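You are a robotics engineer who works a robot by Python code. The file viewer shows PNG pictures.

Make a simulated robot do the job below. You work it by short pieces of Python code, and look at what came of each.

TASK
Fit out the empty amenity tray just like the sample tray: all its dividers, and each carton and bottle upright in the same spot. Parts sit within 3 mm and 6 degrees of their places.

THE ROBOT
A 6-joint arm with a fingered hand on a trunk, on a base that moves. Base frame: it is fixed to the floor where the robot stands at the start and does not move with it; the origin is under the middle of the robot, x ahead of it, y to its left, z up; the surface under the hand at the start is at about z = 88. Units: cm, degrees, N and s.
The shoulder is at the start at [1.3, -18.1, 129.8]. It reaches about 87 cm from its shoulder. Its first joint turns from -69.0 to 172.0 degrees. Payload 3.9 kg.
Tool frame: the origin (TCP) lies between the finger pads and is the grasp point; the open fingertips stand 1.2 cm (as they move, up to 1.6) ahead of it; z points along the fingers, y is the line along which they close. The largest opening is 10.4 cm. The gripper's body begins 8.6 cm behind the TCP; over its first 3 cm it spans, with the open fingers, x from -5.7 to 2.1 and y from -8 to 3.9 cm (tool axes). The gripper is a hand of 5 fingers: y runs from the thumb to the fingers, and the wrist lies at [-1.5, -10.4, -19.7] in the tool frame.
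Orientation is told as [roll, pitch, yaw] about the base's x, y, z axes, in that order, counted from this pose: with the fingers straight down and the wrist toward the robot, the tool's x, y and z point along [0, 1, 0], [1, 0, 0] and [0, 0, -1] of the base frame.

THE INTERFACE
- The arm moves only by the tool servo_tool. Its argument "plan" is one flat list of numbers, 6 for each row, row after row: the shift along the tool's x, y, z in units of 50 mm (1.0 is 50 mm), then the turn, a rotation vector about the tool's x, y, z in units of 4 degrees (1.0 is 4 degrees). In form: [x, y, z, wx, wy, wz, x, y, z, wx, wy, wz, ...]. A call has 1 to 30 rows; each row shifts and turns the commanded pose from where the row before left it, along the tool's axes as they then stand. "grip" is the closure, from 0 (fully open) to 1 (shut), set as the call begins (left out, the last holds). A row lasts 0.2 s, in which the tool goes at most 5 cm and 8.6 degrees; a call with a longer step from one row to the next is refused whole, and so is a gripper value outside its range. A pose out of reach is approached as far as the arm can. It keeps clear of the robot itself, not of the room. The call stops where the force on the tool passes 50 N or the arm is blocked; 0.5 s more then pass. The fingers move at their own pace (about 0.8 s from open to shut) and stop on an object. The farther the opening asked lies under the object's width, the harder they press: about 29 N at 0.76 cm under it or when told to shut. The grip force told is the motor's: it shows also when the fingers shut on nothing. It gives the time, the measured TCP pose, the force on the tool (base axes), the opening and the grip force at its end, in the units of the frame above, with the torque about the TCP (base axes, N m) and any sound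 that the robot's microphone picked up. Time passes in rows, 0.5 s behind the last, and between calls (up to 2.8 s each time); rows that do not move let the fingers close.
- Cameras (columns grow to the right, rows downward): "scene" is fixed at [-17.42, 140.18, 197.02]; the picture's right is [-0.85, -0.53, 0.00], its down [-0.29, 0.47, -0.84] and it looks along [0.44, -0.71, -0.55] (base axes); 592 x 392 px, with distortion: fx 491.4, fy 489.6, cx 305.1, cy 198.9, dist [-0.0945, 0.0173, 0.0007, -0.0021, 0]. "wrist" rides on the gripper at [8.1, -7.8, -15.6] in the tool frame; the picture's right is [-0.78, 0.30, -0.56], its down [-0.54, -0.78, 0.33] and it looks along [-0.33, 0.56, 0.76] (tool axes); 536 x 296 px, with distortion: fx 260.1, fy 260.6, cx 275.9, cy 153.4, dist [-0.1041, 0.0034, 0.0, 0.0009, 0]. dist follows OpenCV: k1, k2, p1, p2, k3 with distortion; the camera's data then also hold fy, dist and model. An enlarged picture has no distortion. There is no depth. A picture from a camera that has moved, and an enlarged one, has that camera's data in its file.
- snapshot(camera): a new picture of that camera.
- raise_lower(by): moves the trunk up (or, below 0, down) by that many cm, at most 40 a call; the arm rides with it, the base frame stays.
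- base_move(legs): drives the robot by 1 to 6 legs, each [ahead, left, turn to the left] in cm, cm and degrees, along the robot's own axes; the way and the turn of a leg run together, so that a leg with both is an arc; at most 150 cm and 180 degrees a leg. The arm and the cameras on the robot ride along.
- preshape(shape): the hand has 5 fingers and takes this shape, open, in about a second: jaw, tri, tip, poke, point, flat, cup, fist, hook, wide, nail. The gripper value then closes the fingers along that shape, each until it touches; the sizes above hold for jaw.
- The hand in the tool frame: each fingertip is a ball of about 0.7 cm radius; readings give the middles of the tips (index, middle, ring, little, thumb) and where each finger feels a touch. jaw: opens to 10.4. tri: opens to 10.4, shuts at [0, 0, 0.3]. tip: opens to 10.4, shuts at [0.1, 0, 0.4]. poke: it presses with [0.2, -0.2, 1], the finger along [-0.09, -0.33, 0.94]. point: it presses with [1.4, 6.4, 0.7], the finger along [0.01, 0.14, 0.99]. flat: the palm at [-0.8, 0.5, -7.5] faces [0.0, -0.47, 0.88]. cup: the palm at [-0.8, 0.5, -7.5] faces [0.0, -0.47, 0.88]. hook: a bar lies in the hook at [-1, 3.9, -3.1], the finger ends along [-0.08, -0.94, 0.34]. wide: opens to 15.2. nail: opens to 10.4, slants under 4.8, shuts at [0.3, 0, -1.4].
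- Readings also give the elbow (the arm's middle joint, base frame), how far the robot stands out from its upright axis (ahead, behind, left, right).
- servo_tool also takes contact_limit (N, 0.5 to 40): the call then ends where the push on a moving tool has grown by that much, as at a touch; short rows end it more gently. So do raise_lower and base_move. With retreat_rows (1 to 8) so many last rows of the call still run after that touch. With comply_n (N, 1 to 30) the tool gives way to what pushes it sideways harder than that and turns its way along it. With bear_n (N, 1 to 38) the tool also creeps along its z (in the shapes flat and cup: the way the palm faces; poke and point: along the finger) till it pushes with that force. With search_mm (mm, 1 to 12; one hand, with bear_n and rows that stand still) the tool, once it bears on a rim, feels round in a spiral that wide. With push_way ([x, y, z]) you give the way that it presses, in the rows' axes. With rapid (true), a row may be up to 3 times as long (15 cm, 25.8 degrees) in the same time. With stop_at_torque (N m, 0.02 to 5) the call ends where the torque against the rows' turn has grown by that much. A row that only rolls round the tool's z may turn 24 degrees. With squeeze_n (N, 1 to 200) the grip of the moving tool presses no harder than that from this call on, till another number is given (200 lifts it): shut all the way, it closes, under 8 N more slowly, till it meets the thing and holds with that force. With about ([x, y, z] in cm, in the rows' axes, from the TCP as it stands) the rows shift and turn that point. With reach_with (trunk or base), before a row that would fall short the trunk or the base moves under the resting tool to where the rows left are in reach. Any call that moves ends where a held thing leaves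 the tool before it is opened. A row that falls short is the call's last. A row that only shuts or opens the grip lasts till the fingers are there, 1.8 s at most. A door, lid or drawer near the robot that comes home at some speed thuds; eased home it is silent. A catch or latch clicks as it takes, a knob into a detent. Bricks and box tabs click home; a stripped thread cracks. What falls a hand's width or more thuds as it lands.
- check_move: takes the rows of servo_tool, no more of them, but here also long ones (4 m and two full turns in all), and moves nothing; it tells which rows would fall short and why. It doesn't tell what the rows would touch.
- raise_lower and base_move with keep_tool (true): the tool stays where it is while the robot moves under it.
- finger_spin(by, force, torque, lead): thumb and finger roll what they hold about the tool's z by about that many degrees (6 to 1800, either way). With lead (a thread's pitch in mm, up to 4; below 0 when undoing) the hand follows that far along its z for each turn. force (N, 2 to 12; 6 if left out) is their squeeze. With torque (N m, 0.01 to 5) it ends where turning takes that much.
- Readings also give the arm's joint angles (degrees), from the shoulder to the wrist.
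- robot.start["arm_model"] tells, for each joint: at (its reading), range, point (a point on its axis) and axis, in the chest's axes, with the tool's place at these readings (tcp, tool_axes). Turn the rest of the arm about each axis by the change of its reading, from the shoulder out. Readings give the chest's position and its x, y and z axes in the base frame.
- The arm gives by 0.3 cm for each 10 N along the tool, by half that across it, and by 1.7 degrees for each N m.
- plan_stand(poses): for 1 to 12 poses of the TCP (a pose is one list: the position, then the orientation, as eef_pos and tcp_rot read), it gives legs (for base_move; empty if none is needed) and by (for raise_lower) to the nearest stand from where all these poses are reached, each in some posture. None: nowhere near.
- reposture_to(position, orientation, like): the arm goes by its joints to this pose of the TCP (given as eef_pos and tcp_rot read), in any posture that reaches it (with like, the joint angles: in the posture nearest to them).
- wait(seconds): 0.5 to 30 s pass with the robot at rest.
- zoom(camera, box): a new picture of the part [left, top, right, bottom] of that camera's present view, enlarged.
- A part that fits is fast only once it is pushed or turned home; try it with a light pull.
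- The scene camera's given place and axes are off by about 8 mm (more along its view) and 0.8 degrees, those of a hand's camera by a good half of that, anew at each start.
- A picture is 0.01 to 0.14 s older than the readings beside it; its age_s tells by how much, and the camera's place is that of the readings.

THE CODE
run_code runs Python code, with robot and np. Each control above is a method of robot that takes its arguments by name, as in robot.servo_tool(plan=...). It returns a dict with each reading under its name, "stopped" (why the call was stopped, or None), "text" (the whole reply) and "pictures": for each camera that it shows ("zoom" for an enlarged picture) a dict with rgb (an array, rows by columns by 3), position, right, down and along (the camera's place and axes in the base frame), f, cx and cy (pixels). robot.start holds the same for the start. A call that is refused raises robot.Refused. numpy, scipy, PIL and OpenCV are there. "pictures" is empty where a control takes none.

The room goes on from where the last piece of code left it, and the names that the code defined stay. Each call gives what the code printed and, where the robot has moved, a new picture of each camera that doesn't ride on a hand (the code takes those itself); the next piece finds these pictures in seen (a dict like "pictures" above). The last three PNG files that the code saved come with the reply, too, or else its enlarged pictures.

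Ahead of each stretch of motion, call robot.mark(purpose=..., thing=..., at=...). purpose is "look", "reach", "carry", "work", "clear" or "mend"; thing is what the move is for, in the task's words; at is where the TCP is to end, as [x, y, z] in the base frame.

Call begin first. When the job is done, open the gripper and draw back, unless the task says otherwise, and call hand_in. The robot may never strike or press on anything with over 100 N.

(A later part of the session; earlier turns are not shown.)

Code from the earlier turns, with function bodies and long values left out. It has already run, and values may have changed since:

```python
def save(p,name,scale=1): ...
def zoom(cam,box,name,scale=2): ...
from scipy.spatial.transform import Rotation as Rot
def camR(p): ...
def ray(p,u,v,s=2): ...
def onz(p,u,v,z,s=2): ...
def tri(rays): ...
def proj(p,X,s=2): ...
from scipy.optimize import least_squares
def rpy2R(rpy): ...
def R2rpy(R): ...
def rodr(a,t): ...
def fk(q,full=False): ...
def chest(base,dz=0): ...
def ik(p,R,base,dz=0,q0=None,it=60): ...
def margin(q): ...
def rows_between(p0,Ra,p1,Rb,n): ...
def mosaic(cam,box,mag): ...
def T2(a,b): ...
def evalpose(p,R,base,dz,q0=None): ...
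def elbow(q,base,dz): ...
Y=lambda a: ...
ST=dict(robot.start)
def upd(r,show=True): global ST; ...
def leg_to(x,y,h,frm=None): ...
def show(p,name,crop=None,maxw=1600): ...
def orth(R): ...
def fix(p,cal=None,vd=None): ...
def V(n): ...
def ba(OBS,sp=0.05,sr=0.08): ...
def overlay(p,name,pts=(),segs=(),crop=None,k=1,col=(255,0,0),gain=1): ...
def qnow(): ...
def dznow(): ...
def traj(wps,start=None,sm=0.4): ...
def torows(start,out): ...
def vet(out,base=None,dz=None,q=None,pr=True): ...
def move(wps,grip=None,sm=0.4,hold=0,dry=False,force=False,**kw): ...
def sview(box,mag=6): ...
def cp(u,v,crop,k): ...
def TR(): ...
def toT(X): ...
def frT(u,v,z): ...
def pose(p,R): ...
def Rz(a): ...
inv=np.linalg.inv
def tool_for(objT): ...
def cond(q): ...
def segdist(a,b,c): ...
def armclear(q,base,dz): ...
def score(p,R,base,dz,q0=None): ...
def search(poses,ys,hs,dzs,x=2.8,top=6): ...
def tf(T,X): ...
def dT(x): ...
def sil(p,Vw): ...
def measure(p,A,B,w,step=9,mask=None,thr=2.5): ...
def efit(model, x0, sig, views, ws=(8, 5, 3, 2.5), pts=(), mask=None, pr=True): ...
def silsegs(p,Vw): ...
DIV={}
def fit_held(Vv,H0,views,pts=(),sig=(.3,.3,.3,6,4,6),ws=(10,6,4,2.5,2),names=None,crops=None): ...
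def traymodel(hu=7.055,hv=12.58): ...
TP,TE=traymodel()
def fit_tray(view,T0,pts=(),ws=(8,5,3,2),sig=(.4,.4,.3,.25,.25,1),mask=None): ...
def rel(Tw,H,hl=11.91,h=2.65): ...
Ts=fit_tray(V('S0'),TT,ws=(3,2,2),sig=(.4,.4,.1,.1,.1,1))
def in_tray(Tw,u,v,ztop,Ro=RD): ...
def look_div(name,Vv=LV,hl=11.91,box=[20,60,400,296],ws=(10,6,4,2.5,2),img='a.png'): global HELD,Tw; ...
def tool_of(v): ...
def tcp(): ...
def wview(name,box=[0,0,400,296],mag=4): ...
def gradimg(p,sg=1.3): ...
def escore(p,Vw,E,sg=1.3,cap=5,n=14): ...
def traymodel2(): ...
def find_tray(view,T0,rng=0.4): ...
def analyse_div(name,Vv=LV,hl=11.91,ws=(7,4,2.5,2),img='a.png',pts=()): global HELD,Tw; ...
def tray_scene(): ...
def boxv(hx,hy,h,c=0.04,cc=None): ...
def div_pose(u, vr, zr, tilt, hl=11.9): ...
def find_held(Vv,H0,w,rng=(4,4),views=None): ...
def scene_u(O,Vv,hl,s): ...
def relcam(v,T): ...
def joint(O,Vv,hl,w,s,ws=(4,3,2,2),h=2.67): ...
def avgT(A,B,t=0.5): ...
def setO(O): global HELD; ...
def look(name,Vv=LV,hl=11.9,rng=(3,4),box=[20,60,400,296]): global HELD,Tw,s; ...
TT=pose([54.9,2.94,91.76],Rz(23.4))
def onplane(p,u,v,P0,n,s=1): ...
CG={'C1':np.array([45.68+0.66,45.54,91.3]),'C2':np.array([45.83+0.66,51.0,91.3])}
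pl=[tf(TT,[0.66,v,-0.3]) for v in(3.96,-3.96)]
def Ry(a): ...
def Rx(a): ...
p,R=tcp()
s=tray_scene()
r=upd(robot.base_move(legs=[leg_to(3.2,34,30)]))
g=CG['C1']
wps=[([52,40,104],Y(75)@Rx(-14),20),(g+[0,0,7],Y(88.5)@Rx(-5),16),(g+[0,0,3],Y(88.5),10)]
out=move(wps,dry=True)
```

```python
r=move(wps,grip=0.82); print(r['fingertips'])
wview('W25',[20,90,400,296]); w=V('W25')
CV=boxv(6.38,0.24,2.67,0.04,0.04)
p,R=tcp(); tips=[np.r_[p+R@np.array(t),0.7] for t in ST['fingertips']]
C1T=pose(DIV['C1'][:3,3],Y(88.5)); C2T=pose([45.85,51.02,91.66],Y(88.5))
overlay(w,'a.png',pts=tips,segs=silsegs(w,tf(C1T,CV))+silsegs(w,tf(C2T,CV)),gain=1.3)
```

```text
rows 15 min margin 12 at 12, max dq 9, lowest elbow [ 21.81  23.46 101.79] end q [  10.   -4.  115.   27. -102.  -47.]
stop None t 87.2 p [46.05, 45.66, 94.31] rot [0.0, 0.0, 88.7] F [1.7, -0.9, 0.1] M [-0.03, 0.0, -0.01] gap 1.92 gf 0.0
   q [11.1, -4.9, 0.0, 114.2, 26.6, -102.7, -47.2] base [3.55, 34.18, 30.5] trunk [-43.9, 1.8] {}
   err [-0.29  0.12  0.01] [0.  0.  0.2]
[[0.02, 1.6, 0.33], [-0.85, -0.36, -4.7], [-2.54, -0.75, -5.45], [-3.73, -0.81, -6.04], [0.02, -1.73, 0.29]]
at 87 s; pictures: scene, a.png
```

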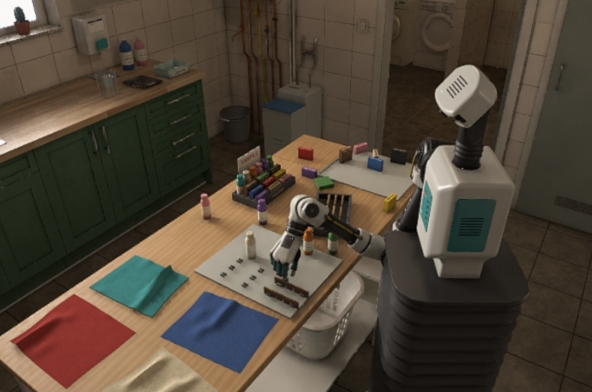

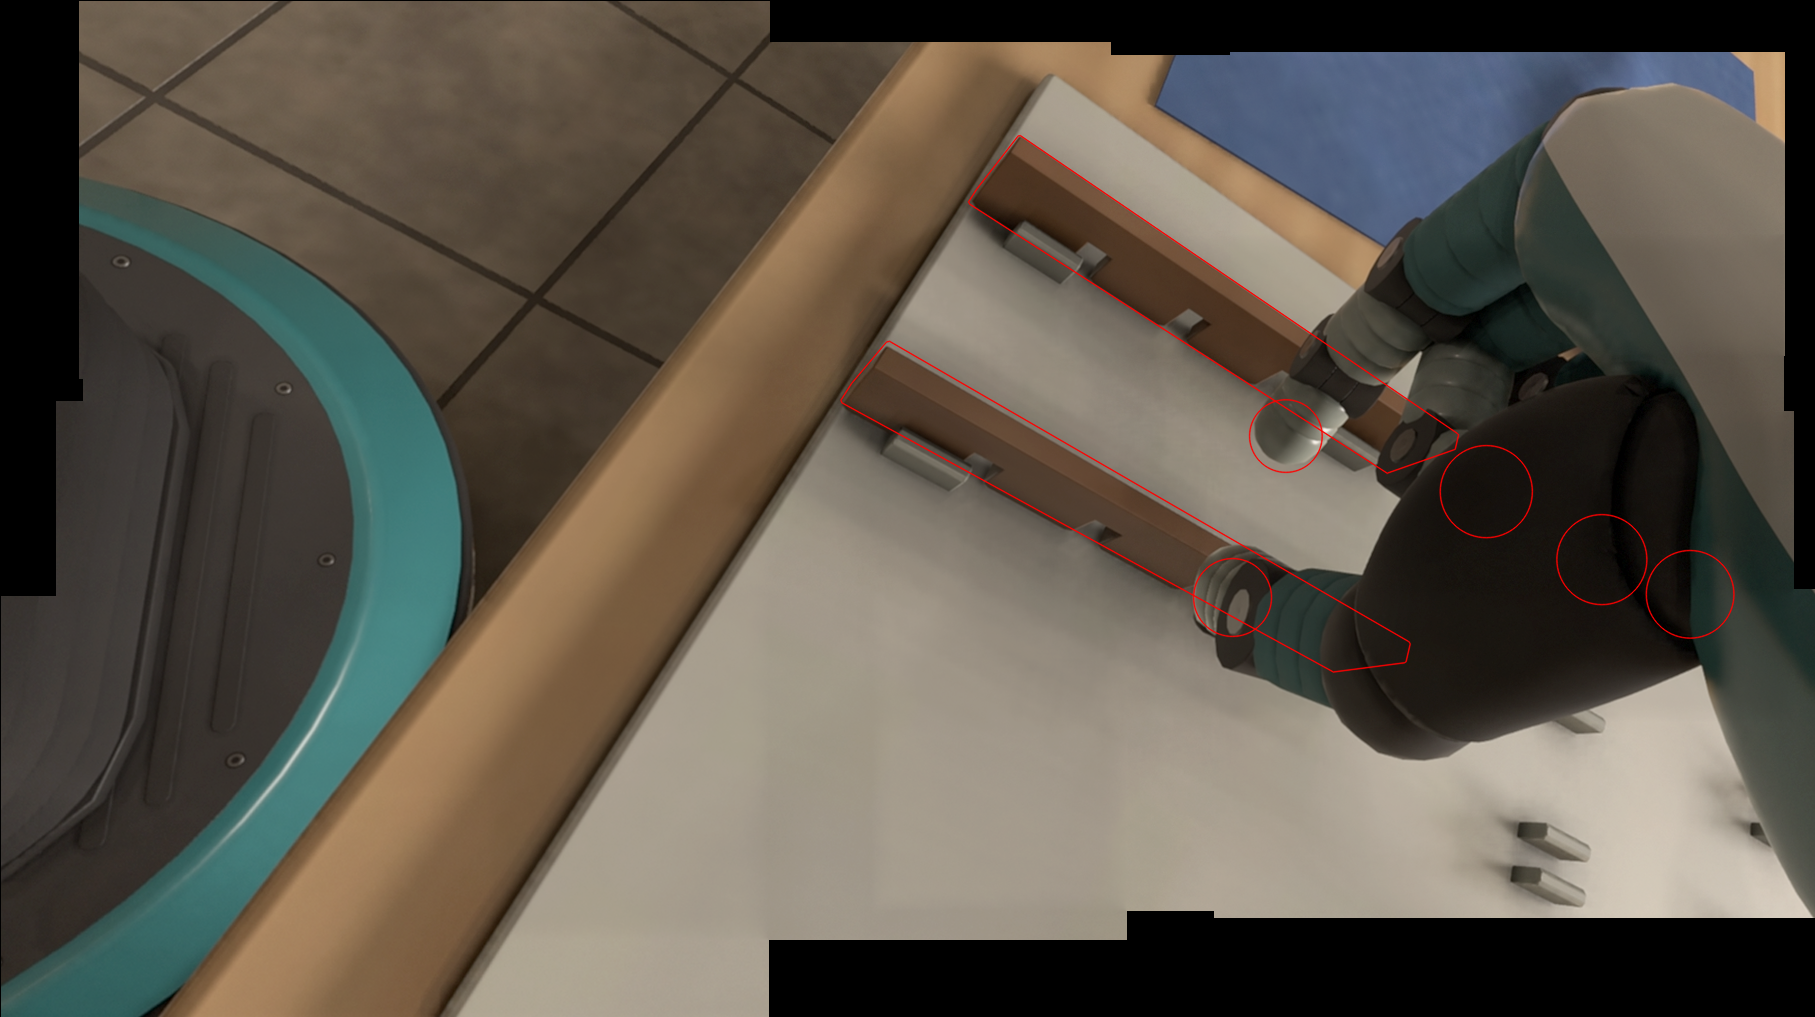

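```python
g=np.array([46.34,45.59,91.22])
r=move([(g,Y(88.5),6)],sm=0.2)
r=upd(robot.servo_tool(plan=[0]*6,grip=1.0,squeeze_n=15)); print(r['fingertips'])
HELD=inv(pose(*tcp()))@C1T; print(HELD[:3,3])
RC=np.array([[-1,0,0],[0,1,0],[0,0,-1.]]).T   # x toward the tray's front, y along v, z down
def cross_pose(v,u,zb,tilt=0):
    Rt=Ry(tilt)@RC   # tilt>0: front end higher
    return pose(np.array([u,v,zb])-Rt@np.array([0,0,2.67]),Rt)
ph,Rh=tool_for(TT@cross_pose(-3.96,0,0.9)); print(ph,R2rpy(Rh))
p,R=tcp()
wps=[(p+[0,0,2],R,5),(p+[0,0,5],R,12),([49,43,104],Y(88)@Rx(-14)),([54,18,104.5],Y(100)@Rx(-8),20),(ph+[-1,3,6],Rh),(ph,Rh,12)]
out=move(wps,dry=True)
print([np.round(score(*o,ST['robot x, y, heading'],dznow())[0]).tolist() for o in out])
```

```text
rows 4 min margin 13 at 0, max dq 2, lowest elbow [ 19.33  25.26 101.54] end q [  8.  -4. 111.  27. -97. -49.]
stop None t 88.4 p [46.29, 45.97, 90.95] rot [0.0, -0.1, 88.6] F [-0.3, 0.8, 0.1] M [-0.01, 0.03, -0.01] gap 1.92 gf 0.0
   q [9.5, -4.9, 0.0, 109.7, 26.2, -97.3, -50.0] base [3.55, 34.18, 30.5] trunk [-43.9, 1.8] {}
   err [-0.05  0.38 -0.27] [ 0.1 -0.   0.1]
stop None t 89.8 p [46.22, 45.86, 90.96] rot [-0.1, 0.0, 88.6] F [-0.6, -2.3, -0.4] M [-0.06, -0.03, 0.01] gap 0.2 gf 14.8
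   q [9.5, -4.8, 0.0, 109.8, 26.1, -97.3, -50.0] base [3.55, 34.18, 30.5] trunk [-43.9, 1.8] {'touch': [[0.19, 0.03, 0.25], None, None, None, [0.0, -0.41, 0.42]]}
[[0.25, 0.44, 0.4], [-0.92, -0.46, -4.91], [-2.47, -0.76, -5.66], [-3.62, -0.8, -6.28], [0.0, -0.89, 0.3]]
[ 0.53 -0.32 -0.72]
[56.83 -0.18 94.61] [ -0.1   0.  113.5]
rows 22 min margin -99 at 12, max dq 24, lowest elbow [ 19.17  25.62 101.58] end q [  -1.   71.   68.  108.  -92. -106.]
would fall short: row 13, 14, 15, 16, 17, 18 (row 13: the arm can't take that pose from this posture; short by 1.0 cm and 1.0 degrees; another posture of the arm reaches the last pose; with reach_with the robot looks for a place from which the rows are in reach)
fingertips at the last pose, as now bent (base frame): [[56.4, 0.2, 94.3], [57.8, -0.3, 99.6], [59.3, 0.1, 100.4], [60.4, 0.4, 101.1], [57.1, -1.1, 94.4]]
[[18.0, 10.0, 6.0], [17.0, 9.0, 6.0], [15.0, 9.0, 6.0], [12.0, 9.0, 7.0], [12.0, 8.0, 7.0], [16.0, 8.0, 6.0], [19.0, 8.0, 6.0], [19.0, 7.0, 7.0], [20.0, 6.0, 10.0], [22.0, 5.0, 16.0], [26.0, 3.0, 19.0], [32.0, 1.0, 19.0], [-99, 0, 0], [-99, 0, 0], [-99, 0, 0], [-99, 0, 0], [-99, 0, 0], [20.0, 0.0, 20.0], [33.0, 2.0, 19.0], [27.0, 3.0, 17.0], [24.0, 4.0, 15.0], [23.0, 4.0, 15.0]]
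at 90 s; pictures: scene
```

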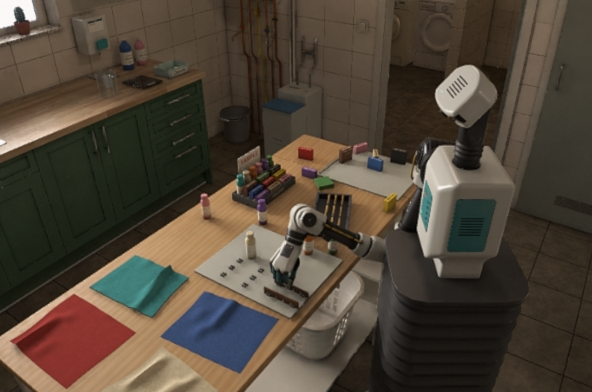

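```python
def pathscore(wps,start=None,base=None,dz=None,q=None):
    base=ST['robot x, y, heading'] if base is None else base; dz=dznow() if dz is None else dz; q=qnow() if q is None else q
    S=[]
    for o in traj(wps,start)[1]:
        s_,q=score(*o,base,dz,q); S.append(s_)
        if s_[0]<-50: break
    return np.array(S).min(0).round(1),len(S)
for x1 in(54,58,62):
    for x2 in(58,61,64):
        for rx in(-8,0,8):
            wps=[(p+[0,0,2],R,5),(p+[0,0,5],R,12),([50,43,103.3],Y(88)@Rx(-12)),([x1,22,103.3],Y(100)@Rx(rx),20),([x2,7,98],Y(110)@Rx(rx/2),20),(ph+[0,0,1.5],Rh),(ph,Rh,8)]
            print(x1,x2,rx,pathscore(wps),end=' | ')
        print()
```

```text
54 58 -8 (array([11.4,  2.7,  5.5]), 21) | 54 58 0 (array([11.4,  2.6,  5.5]), 21) | 54 58 8 (array([11.4,  2.8,  5.5]), 21) | 
54 61 -8 (array([11.7,  3.1,  5.5]), 21) | 54 61 0 (array([11.7,  3.2,  5.5]), 21) | 54 61 8 (array([11.7,  3.7,  5.5]), 21) | 
54 64 -8 (array([10.5,  3.2,  5.5]), 22) | 54 64 0 (array([11.6,  3.6,  5.5]), 22) | 54 64 8 (array([11.6,  3.7,  5.5]), 22) | 
58 58 -8 (array([11.5,  3.7,  5.5]), 21) | 58 58 0 (array([11.5,  3.6,  5.5]), 21) | 58 58 8 (array([11.5,  3.5,  5.5]), 21) | 
58 61 -8 (array([11.6,  3.7,  5.5]), 21) | 58 61 0 (array([11.6,  3.7,  5.5]), 21) | 58 61 8 (array([11.6,  3.7,  5.4]), 21) | 
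58 64 -8 (array([9.9, 3.7, 5.5]), 22) | 58 64 0 (array([11.5,  3.7,  5.5]), 22) | 58 64 8 (array([11.5,  3.7,  5.5]), 22) | 
62 58 -8 (array([11.7,  3.7,  5.4]), 21) | 62 58 0 (array([11.7,  3.6,  5.4]), 21) | 62 58 8 (array([11.7,  3.5,  5.4]), 21) | 
62 61 -8 (array([11.4,  3.7,  5.5]), 22) | 62 61 0 (array([11.4,  3.7,  5.5]), 22) | 62 61 8 (array([11.4,  3.7,  5.5]), 22) | 
62 64 -8 (array([9.4, 3.7, 5.4]), 22) | 62 64 0 (array([11.4,  3.7,  5.4]), 22) | 62 64 8 (array([11.6,  3.7,  5.4]), 22) |
at 90 s; pictures: none, as the robot has not moved
```

```python
HELD=pose([0.55,-0.2,-0.72],np.eye(3)); ph,Rh=tool_for(TT@cross_pose(-3.96,0,0.9))
robot.mark(purpose='carry',thing='cross divider',at=[float(x) for x in ph-[0,0,3.6]])
wps=[(p+[0,-0.1,2],R,5),(p+[0,-0.1,5],R,12),([50,43,103.3],Y(88)@Rx(-12)),([58,22,103.3],Y(100),20),([61,7,98.5],Y(110),20),(ph+[0,0,1.5],Rh),(ph,Rh,8)]
r=move(wps); print(r['fingertips'])
wview('W26',[20,60,400,296]); w=V('W26'); Tw=find_tray(w,TT); s=tray_scene()
O=inv(Tw)@pose(*tcp())@HELD; Vw=tf(Tw,TP)
overlay(w,'a.png',segs=[(Vw[i],Vw[j],(0,255,0)) for i,j in TE]+silsegs(w,tf(Tw@O,CV)),gain=1.5)
overlay(s,'b.png',segs=silsegs(s,tf(Ts@O,CV)),gain=1.6,k=3,crop=(100,20,400,360))
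```

```text
rows 21 min margin 12 at 4, max dq 12, lowest elbow [ 19.17  25.61 101.58] end q [  -0.   71.   67.  108.  -93. -106.]
stop None t 94.4 p [56.8, -0.46, 94.72] rot [0.3, 0.1, 113.1] F [0.6, 0.4, 0.0] M [-0.01, 0.04, -0.02] gap 0.12 gf 15.2
   q [0.4, 70.7, 0.0, 68.6, 107.4, -92.8, -104.5] base [3.55, 34.18, 30.5] trunk [-43.9, 1.8] {'touch': [[0.06, 0.19, 0.3], None, None, None, [0.16, -0.32, 0.3]]}
   err [-0.1  -0.17  0.11] [-0.21  0.24 -0.3 ]
[[0.06, 0.59, 0.43], [-0.86, -0.2, -5.85], [-2.56, -0.34, -6.65], [-3.68, -0.47, -7.04], [0.11, -0.81, 0.38]]
tray 2.48 [54.87  2.94 91.59] [ 0.08  0.32 23.41]
tray moved by (u,v,yaw) [0.01 0.02 0.02]
at 94 s; pictures: scene, a.png, b.png
```

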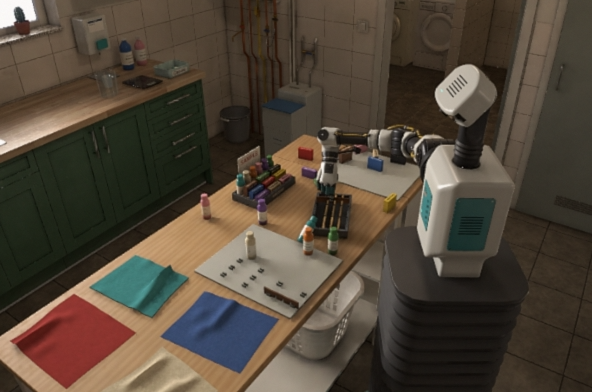

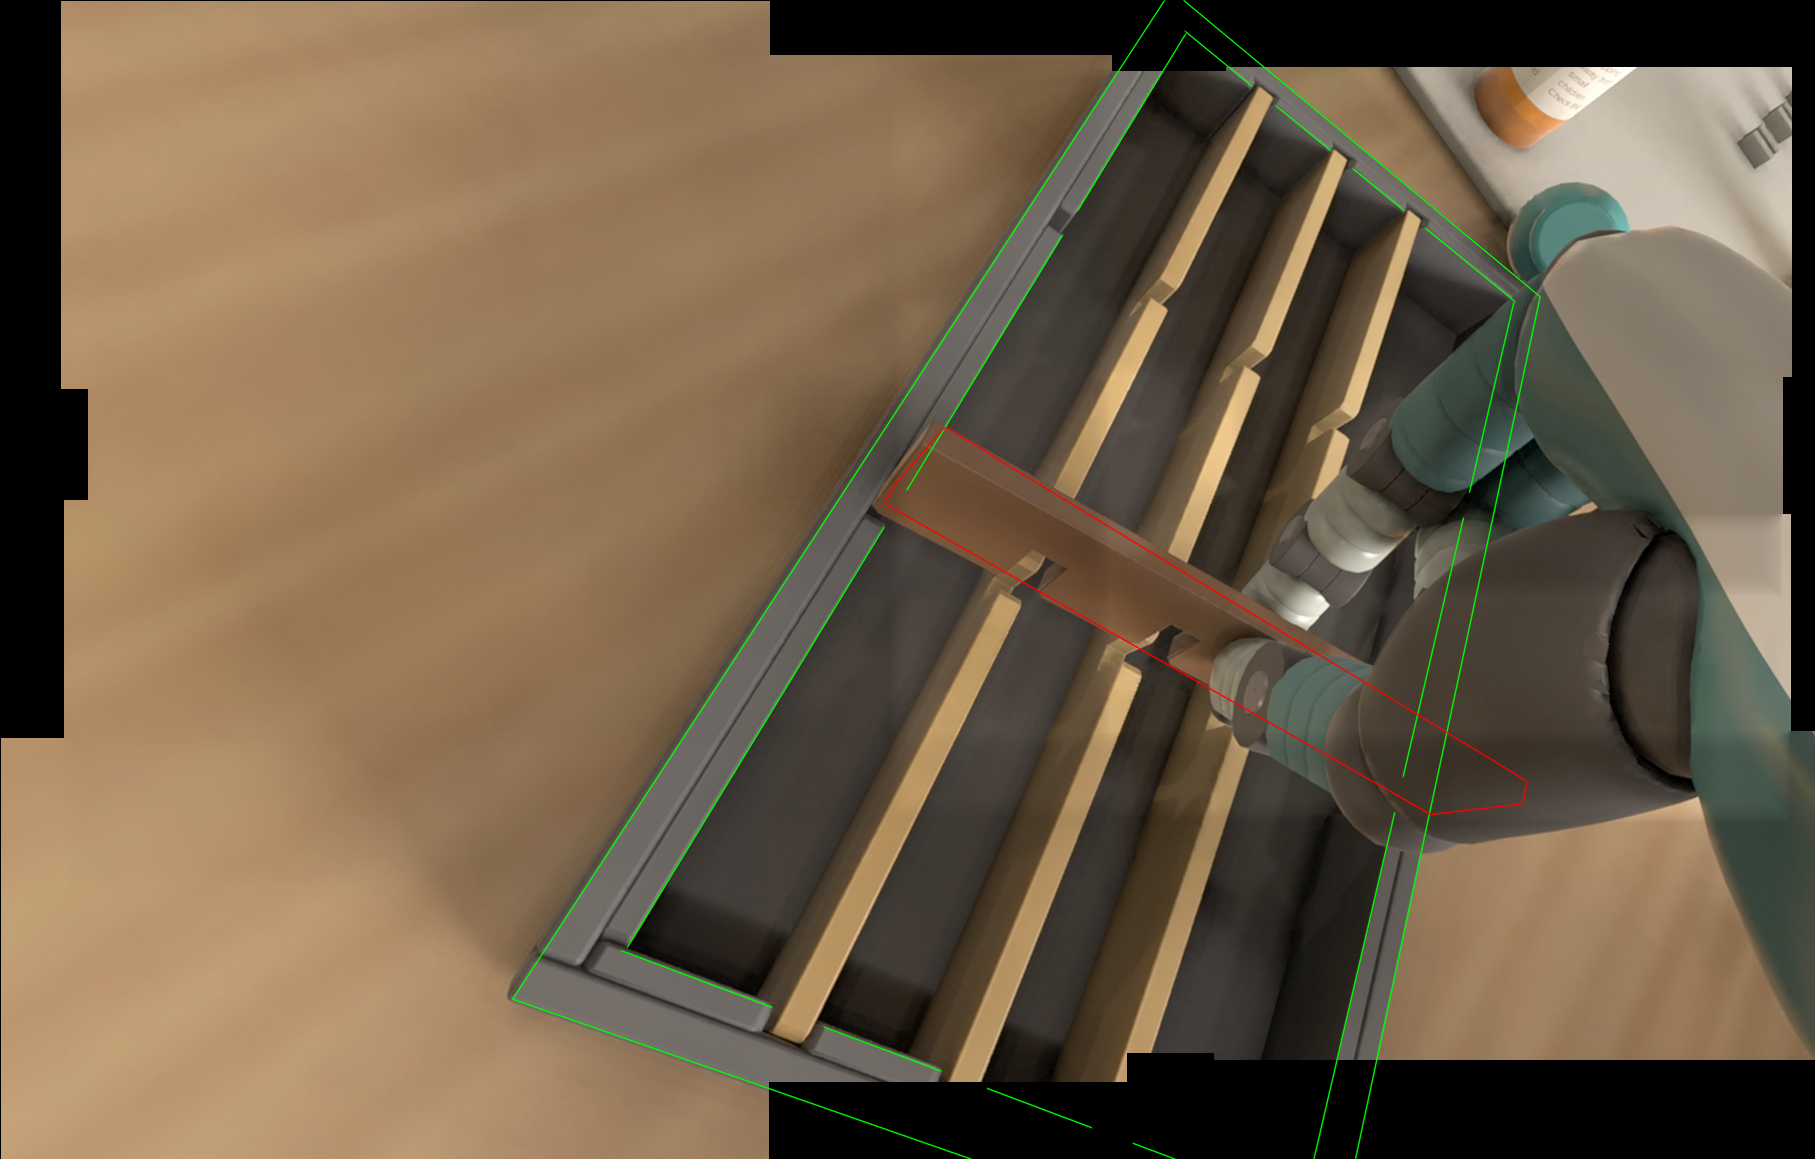

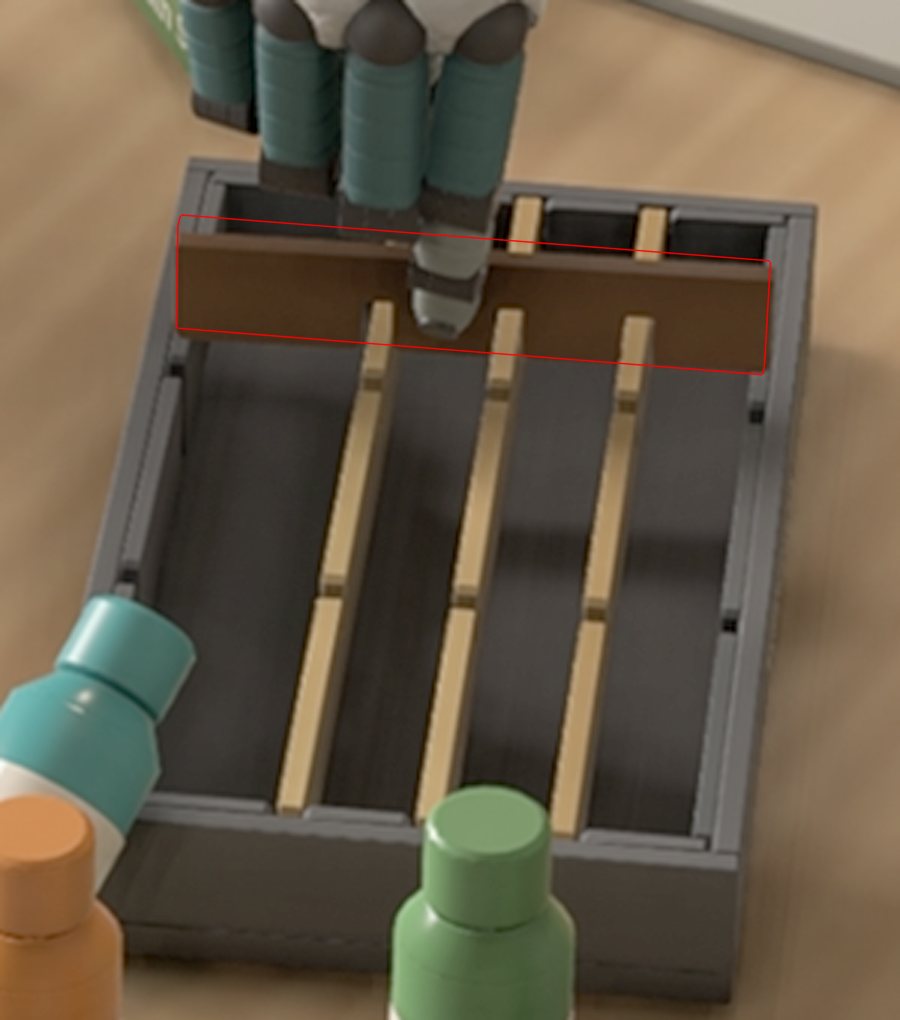

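```python
def joint2(O,Vv,hl,w,s,pw=(),ps=(),ws=(4,3,2,2),h=2.67,sig=(.3,.3,.3,5,3,4),imgs=True):
    vs=[relcam(w,Tw),relcam(s,Ts)]
    pts=[(v,(lambda x,P_=P_:tf(O@dT(x),P_)),uv) for v,pp in zip(vs,(pw,ps)) for P_,uv in pp]
    x=efit(lambda x:(tf(O@dT(x),Vv),None),np.zeros(6),sig,vs,ws=ws,pts=pts); O=O@dT(x)
    print('joint: +end bottom',tf(O,[hl,0,h]),' -end bottom',tf(O,[-hl,0,h]),' top mid',O[:3,3],'down',O[:3,2].round(3))
    if imgs:
        overlay(vs[0],'a.png',segs=[(TP[i],TP[j],(0,255,0)) for i,j in TE]+silsegs(vs[0],tf(O,Vv)),gain=1.6,crop=(700,250,1600,950),k=1.6)
        overlay(vs[1],'b.png',segs=silsegs(vs[1],tf(O,Vv)),gain=1.6,k=3,crop=(100,20,400,360))
    return O
sc=lambda u,v:cp(u,v,(100,20),3)
O=joint2(O,CV,6.38,w,s,[([6.36,.22,0],(930,421)),([6.38,-.24,2.67],(874,507))],[([-6.36,-.22,0],sc(181,233)),([6.36,-.22,0],sc(773,266)),([-6.38,.24,2.67],sc(179,334)),([6.38,.24,2.67],sc(767,371))])
setO(O); print(HELD[:3,3],Rot.from_matrix(HELD[:3,:3]).as_rotvec(degrees=True))
wr=relcam(w,Tw)
print('notch corners',[onz(wr,*q,0,1)[:2] for q in[(1021,603),(1141,675),(1167,309),(1260,375),(1349,436),(1177,290),(1272,354),(1358,415)]])
```

```text
fit [(34, 0.91, 0.65), (44, 0.25, 0.86)] [0.9, 7.2, 2.0, 1.8, 2.0, 1.5]
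joint: +end bottom [-6.58 -4.41  0.89]  -end bottom [ 6.15 -3.53  1.18]  top mid [-0.29 -3.7   3.69] down [ 0.03 -0.1  -0.99]
[ 0.78  0.28 -0.76] [ 5.61 -1.45 -3.99]
notch corners [array([-3.31, -4.38]), array([-0.53, -4.47]), array([-3.31,  3.5 ]), array([-0.58,  3.49]), array([2.21, 3.54]), array([-3.29,  4.15]), array([-0.5 ,  4.25]), array([2.26, 4.27])]
at 94 s; pictures: a.png, b.png
```

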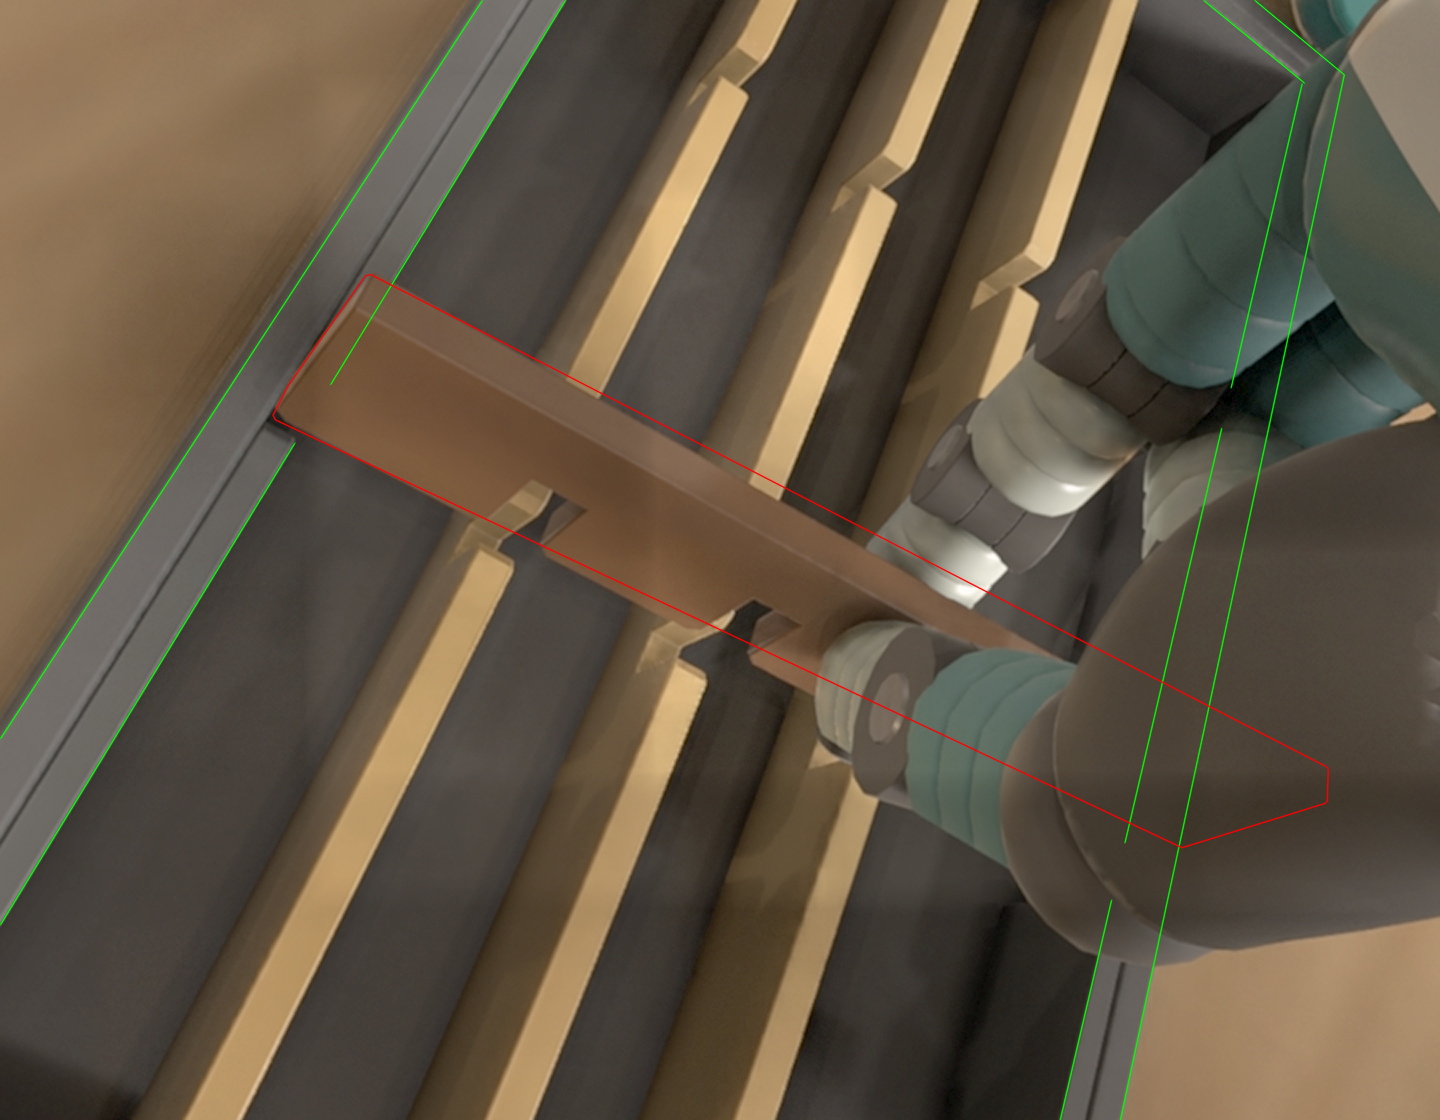

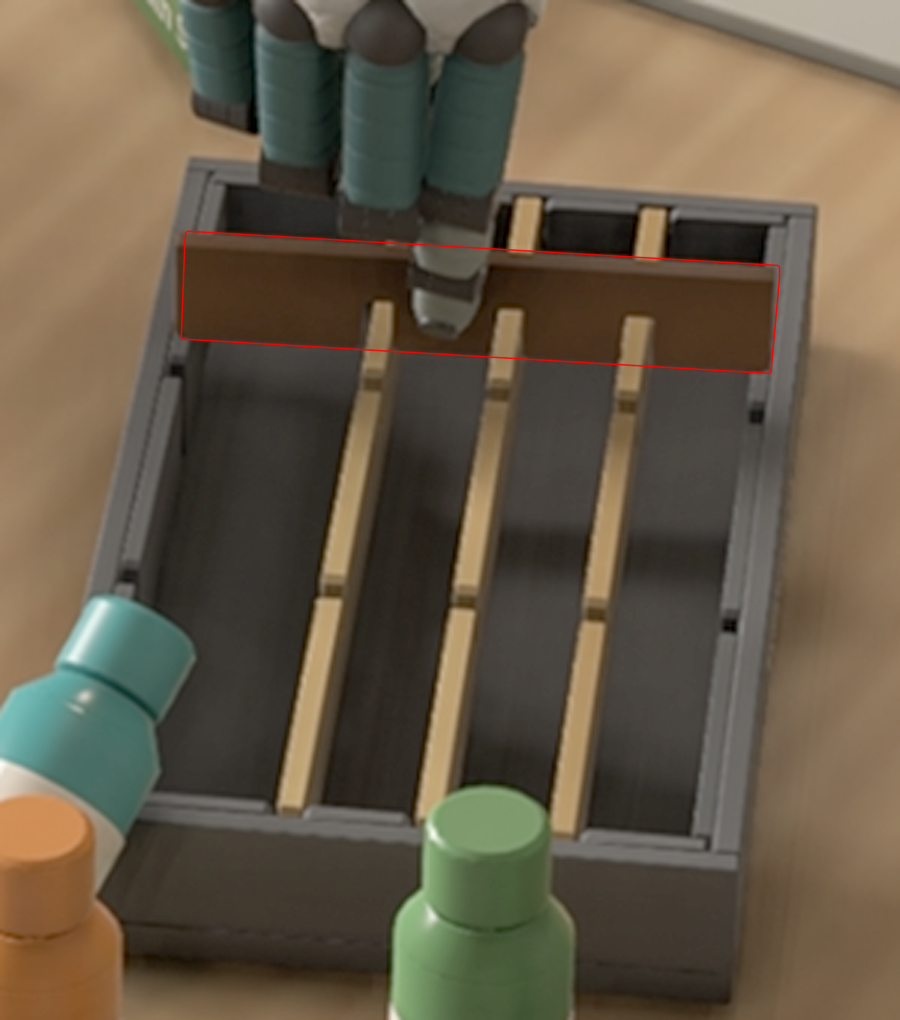

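```python
def linefit(O,views,cons,sig=(.4,.4,.4,6,4,6)):
    # cons: (view index, A, B or None, pixel)
    def res(x):
        T=O@dT(x); r=[]
        for vi,A,B,uv in cons:
            a=proj(views[vi],tf(T,A),1)[0]
            if B is None: r+=list((a-uv)/1.5)
            else:
                b=proj(views[vi],tf(T,B),1)[0]; t=(b-a)/np.linalg.norm(b-a); r.append((t[0]*(uv[1]-a[1])-t[1]*(uv[0]-a[0]))/1.0)
        return np.r_[r,x/np.array(sig)]
    s_=least_squares(res,np.zeros(6),loss='soft_l1'); print('res',s_.fun[:-6].round(1)); return O@dT(s_.x)
wc=lambda u,v:cp(u,v,(700,250),1.6)
TOPF=([6,.22,0.01],[-6,.22,0.01]); BOTN=([6,-.23,2.66],[-6,-.23,2.66])
vs=[relcam(w,Tw),relcam(s,Ts)]
O=linefit(O,vs,[(0,[6.36,.22,0],None,(930,421)),(0,*TOPF,wc(1030,645)),(0,*TOPF,wc(770,499)),(0,*BOTN,wc(812,694)),(0,*BOTN,wc(690,624)),(0,*BOTN,wc(300,431)),
 (1,[-6.36,-.22,0],None,sc(181,233)),(1,[6.36,-.22,0],None,sc(773,266)),(1,[-6.38,.24,2.67],None,sc(179,334)),(1,[6.38,.24,2.67],None,sc(767,371))])
O=joint2(O,CV,6.38,w,s,ws=(3,2,2))
setO(O); print(HELD[:3,3],Rot.from_matrix(HELD[:3,:3]).as_rotvec(degrees=True))
```

```text
res [ 0.5  0.6  0.5 -0.1  0.4 -3.7  0.5  1.4 -1.2  1.1 -0.2  0.9  1.   1.   1.1]
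fit [(57, 0.15, 0.96), (42, 0.23, 0.93)] []
joint: +end bottom [-6.61 -4.38  0.9 ]  -end bottom [ 6.14 -3.92  0.94]  top mid [-0.25 -3.88  3.58] down [ 0.01 -0.1  -0.99]
[ 0.74  0.1  -0.65] [ 5.59 -0.21 -2.13]
at 94 s; pictures: a.png, b.png
```

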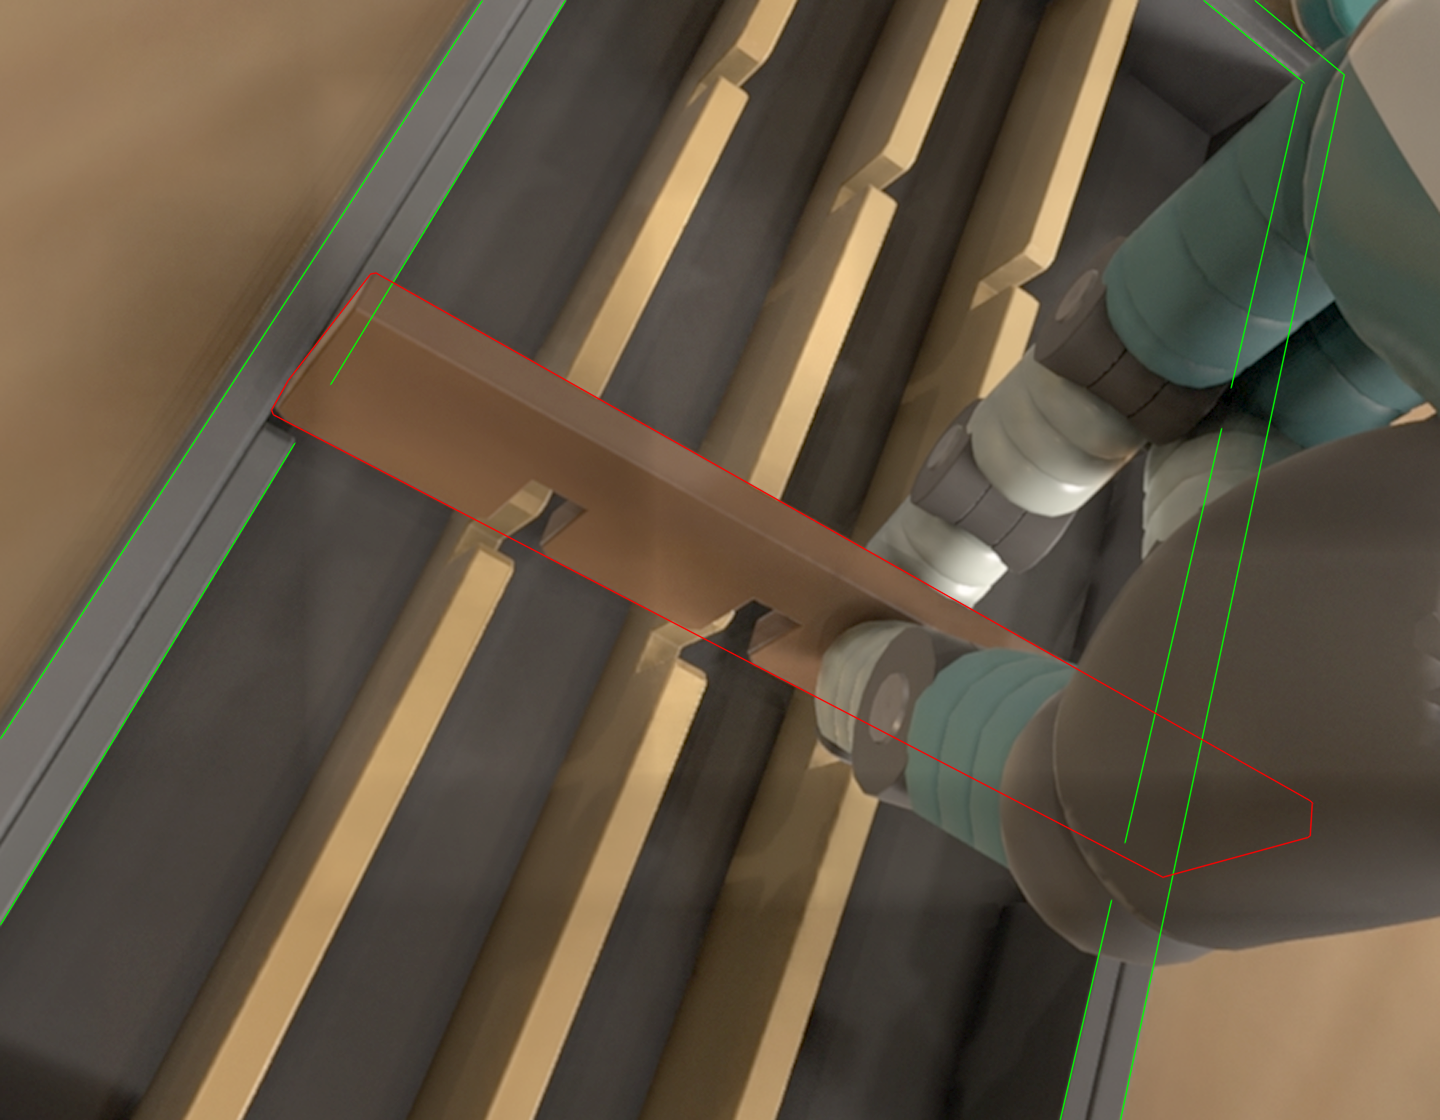

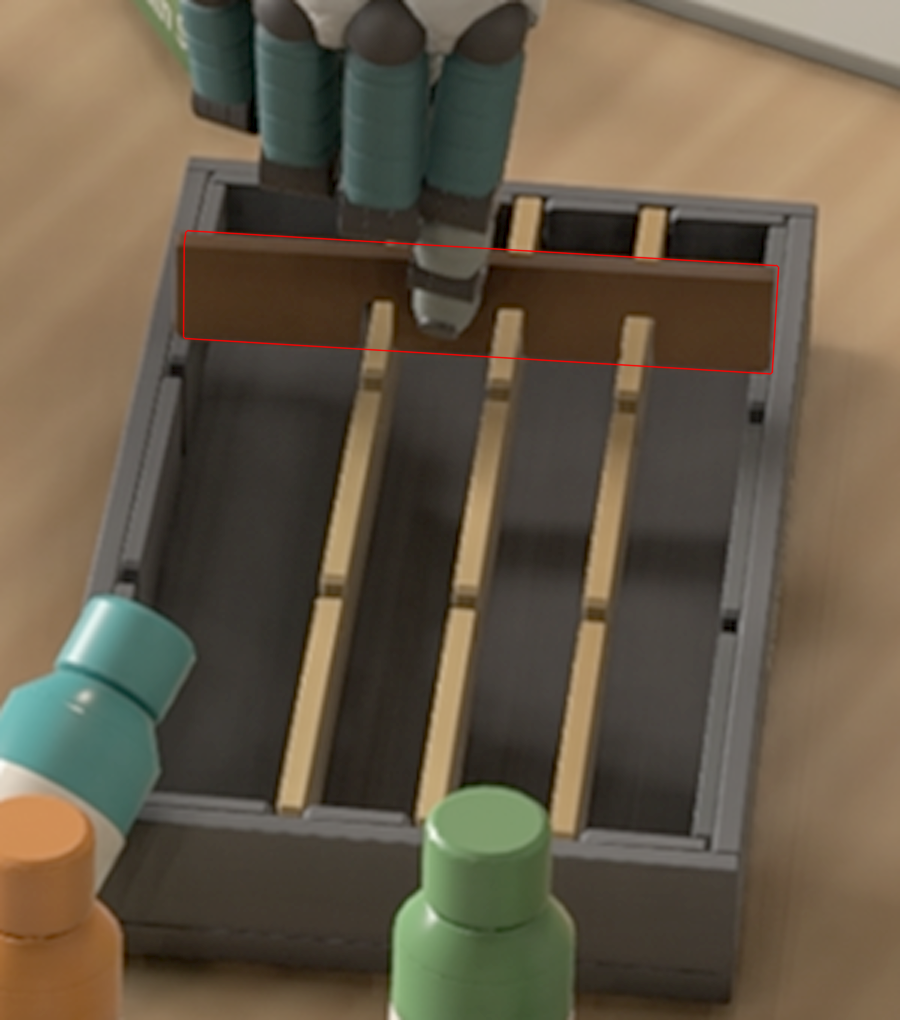

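```python
O2=O.copy(); O2[0,3]+=0.04; setO(O2)
r=move([tool_for(Tw@cross_pose(-3.96,0,0.2))+(2,10)],sm=0.2,contact_limit=5)
def look_cross(name,rng=(2,2)):
    global Tw,s,w
    wview(name,[20,60,400,296]); w=V(name); Tw=find_tray(w,TT); s=tray_scene(); O=inv(Tw)@pose(*tcp())@HELD
    vs=[relcam(w,Tw),relcam(s,Ts)]; Es=[sil(v,tf(O,CV)) for v in vs]; c=[]
    for rz in np.arange(-rng[0],rng[0]+.1,1):
        for ry in np.arange(-rng[1],rng[1]+.1,1.):
            for dy in(-.12,0,.12):
                for dx in(-.12,0,.12):
                    for dz in(-.12,0,.12):
                        H=O@dT(np.array([dx,dy,dz,0,ry,rz])); c.append((sum(escore(v,tf(H,CV),E,sg,4,n=24) for v,E,sg in zip(vs,Es,(2.2,1.3))),H))
    O=max(c,key=lambda a:a[0])[1]
    O=joint2(O,CV,6.38,w,s,ws=(5,3,2,2),sig=(.2,.2,.2,2,2,2)); setO(O); print('held',HELD[:3,3],Rot.from_matrix(HELD[:3,:3]).as_rotvec(degrees=True)); return O
O=look_cross('W27')
```

```text
rows 5 min margin 14 at 4, max dq 3, lowest elbow [ 33.54  -3.79 120.45] end q [  10.   65.   56.  103. -101. -109.]
stop None t 96.5 p [56.98, -0.4, 93.95] rot [0.7, -5.9, 111.1] F [-0.3, 0.5, -0.1] M [0.0, 0.02, 0.02] gap 0.16 gf 15.1
   q [9.4, 65.4, 0.0, 58.1, 104.3, -100.1, -107.5] base [3.55, 34.18, 30.5] trunk [-43.9, 1.8] {'touch': [[0.14, 0.17, 0.26], None, None, None, [0.05, -0.35, 0.34]]}
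   err [-0.14  0.07  0.16] [ 0.22  0.15 -0.13]
tray 2.49 [54.76  3.   91.69] [ 0.08  0.11 23.4 ]
tray moved by (u,v,yaw) [0.01 0.03 0.01]
fit [(58, 0.14, 0.93), (42, 0.19, 0.93)] []
joint: +end bottom [-6.31 -4.09  0.1 ]  -end bottom [ 6.45 -3.96  0.13]  top mid [ 0.06 -4.02  2.79] down [ 0.  0. -1.]
held [ 0.73  0.11 -0.62] [ 5.76 -0.42 -2.8 ]
at 97 s; pictures: scene, a.png, b.png
```

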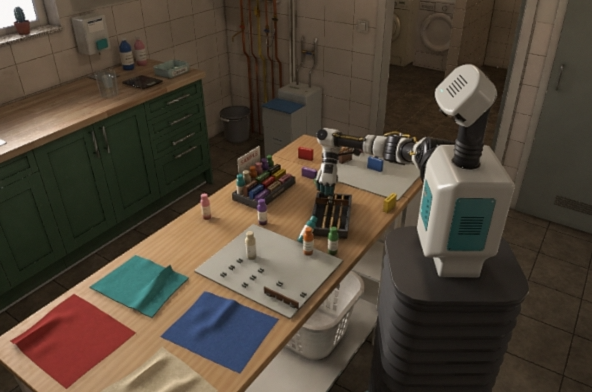

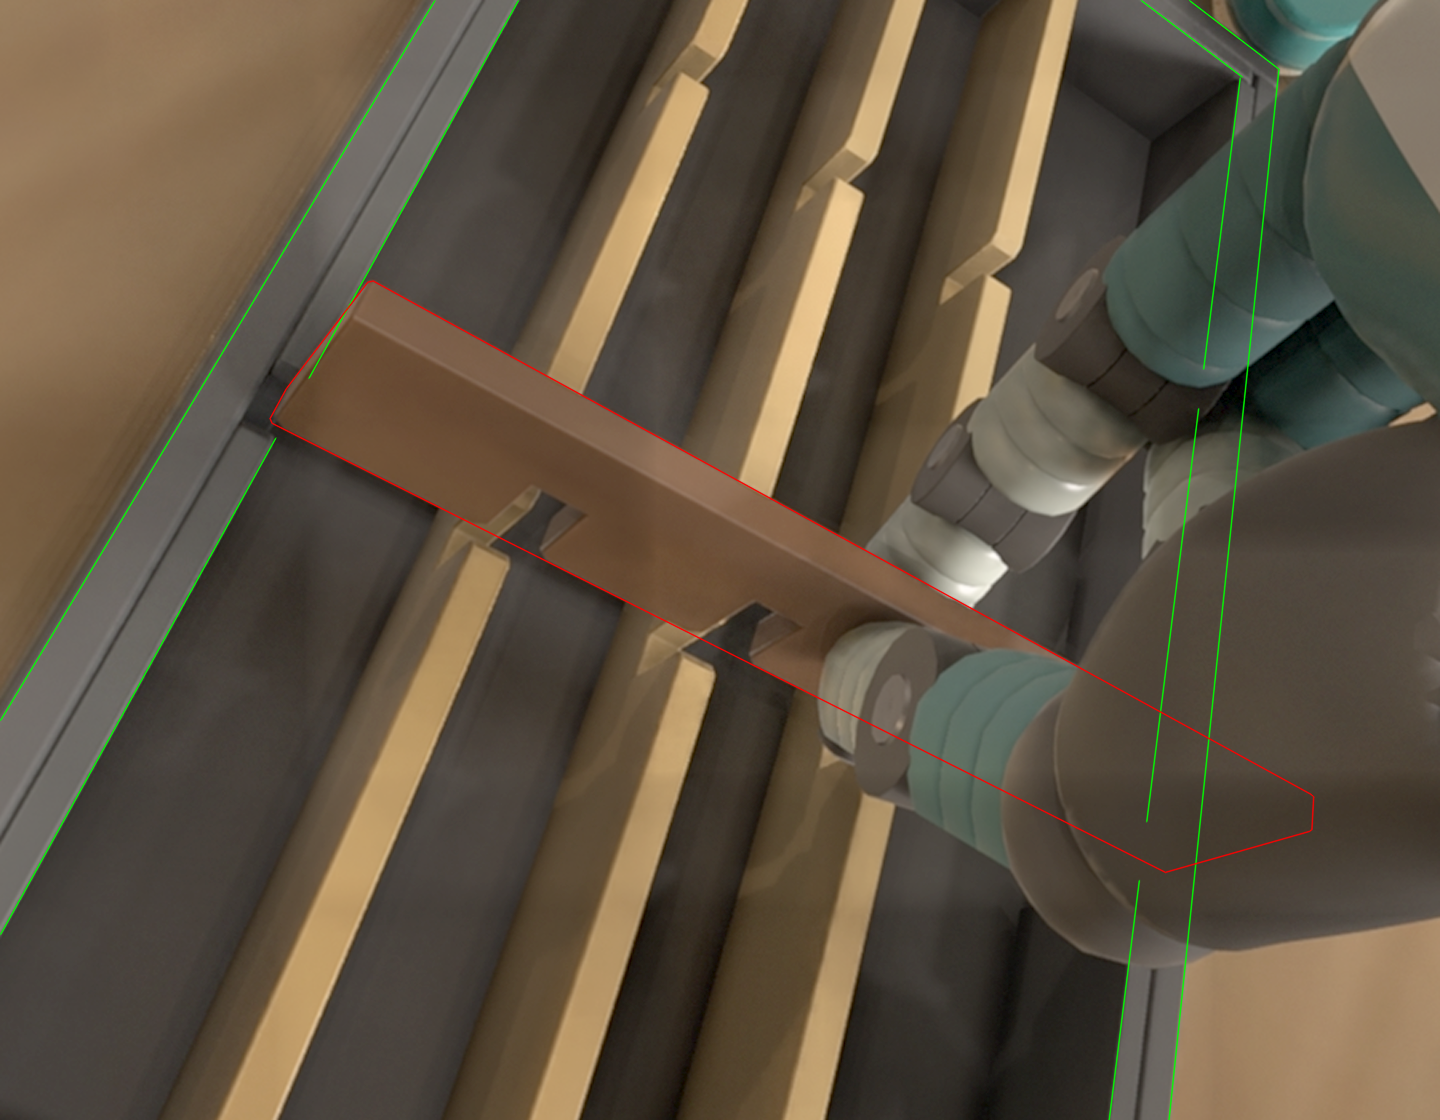

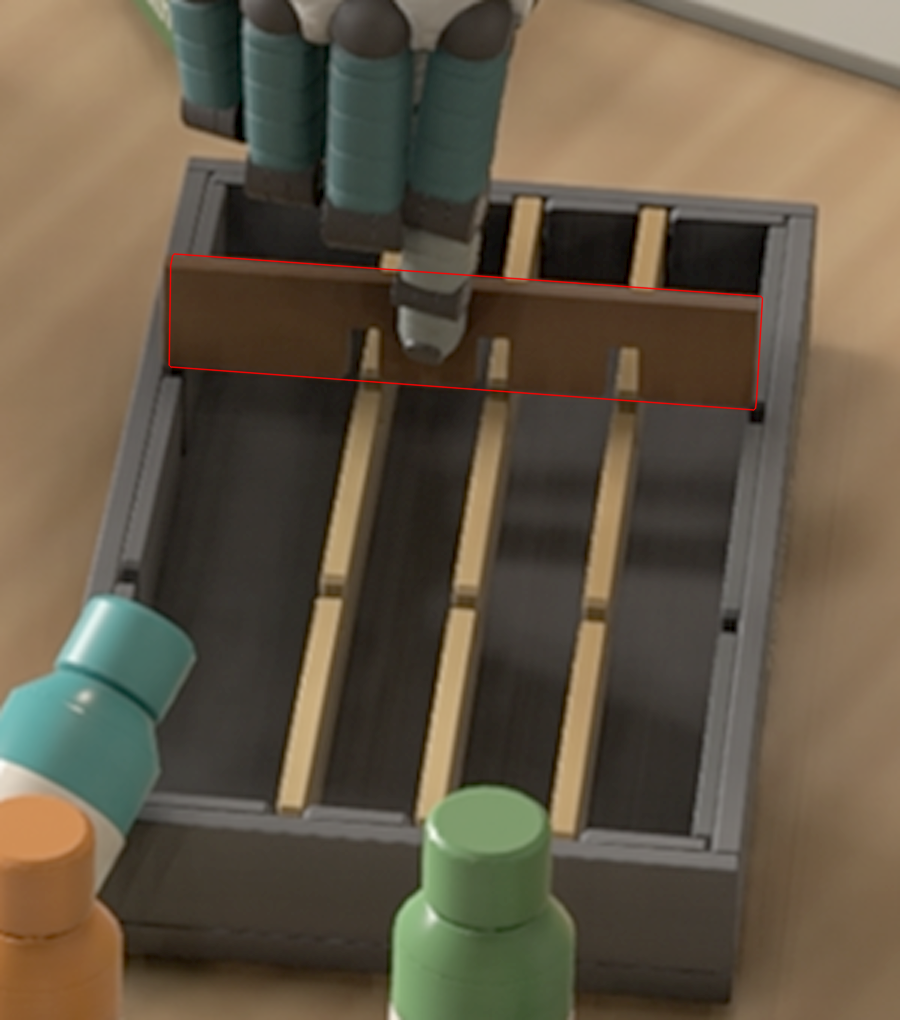

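```python
O2=O.copy(); O2[0,3]+=0.07; setO(O2)
r=move([tool_for(Tw@cross_pose(-3.96,0,0.1))+(0.6,3),tool_for(Tw@cross_pose(-3.96,0,-0.7))+(1.6,)],sm=0.2,contact_limit=5)
O=look_cross('W28',rng=(2,5))
```

```text
rows 5 min margin 15 at 0, max dq 2, lowest elbow [ 33.48  -3.63 120.09] end q [  10.   64.   55.  103. -100. -110.]
stop None t 97.9 p [57.0, -0.32, 93.26] rot [0.6, -6.1, 110.8] F [0.3, 0.0, 0.4] M [0.02, -0.01, -0.01] gap 0.16 gf 14.6
   q [9.5, 64.6, 0.0, 57.2, 103.7, -99.8, -108.0] base [3.55, 34.18, 30.5] trunk [-43.9, 1.8] {'touch': [[0.09, 0.22, 0.29], None, None, None, [0.13, -0.34, 0.31]]}
   err [0.03 0.14 0.24] [0.28 0.02 0.24]
tray 2.31 [54.79  3.06 91.65] [ 0.04  0.2  23.32]
tray moved by (u,v,yaw) [0.01 0.04 0.03]
fit [(62, 0.14, 0.94), (42, 0.2, 0.95)] []
joint: +end bottom [-6.33 -3.93 -0.58]  -end bottom [ 6.43 -3.91 -0.55]  top mid [ 0.05 -3.92  2.11] down [ 0.  0. -1.]
held [ 0.66  0.13 -0.6 ] [ 5.85 -0.35 -2.78]
at 98 s; pictures: scene, a.png, b.png
```

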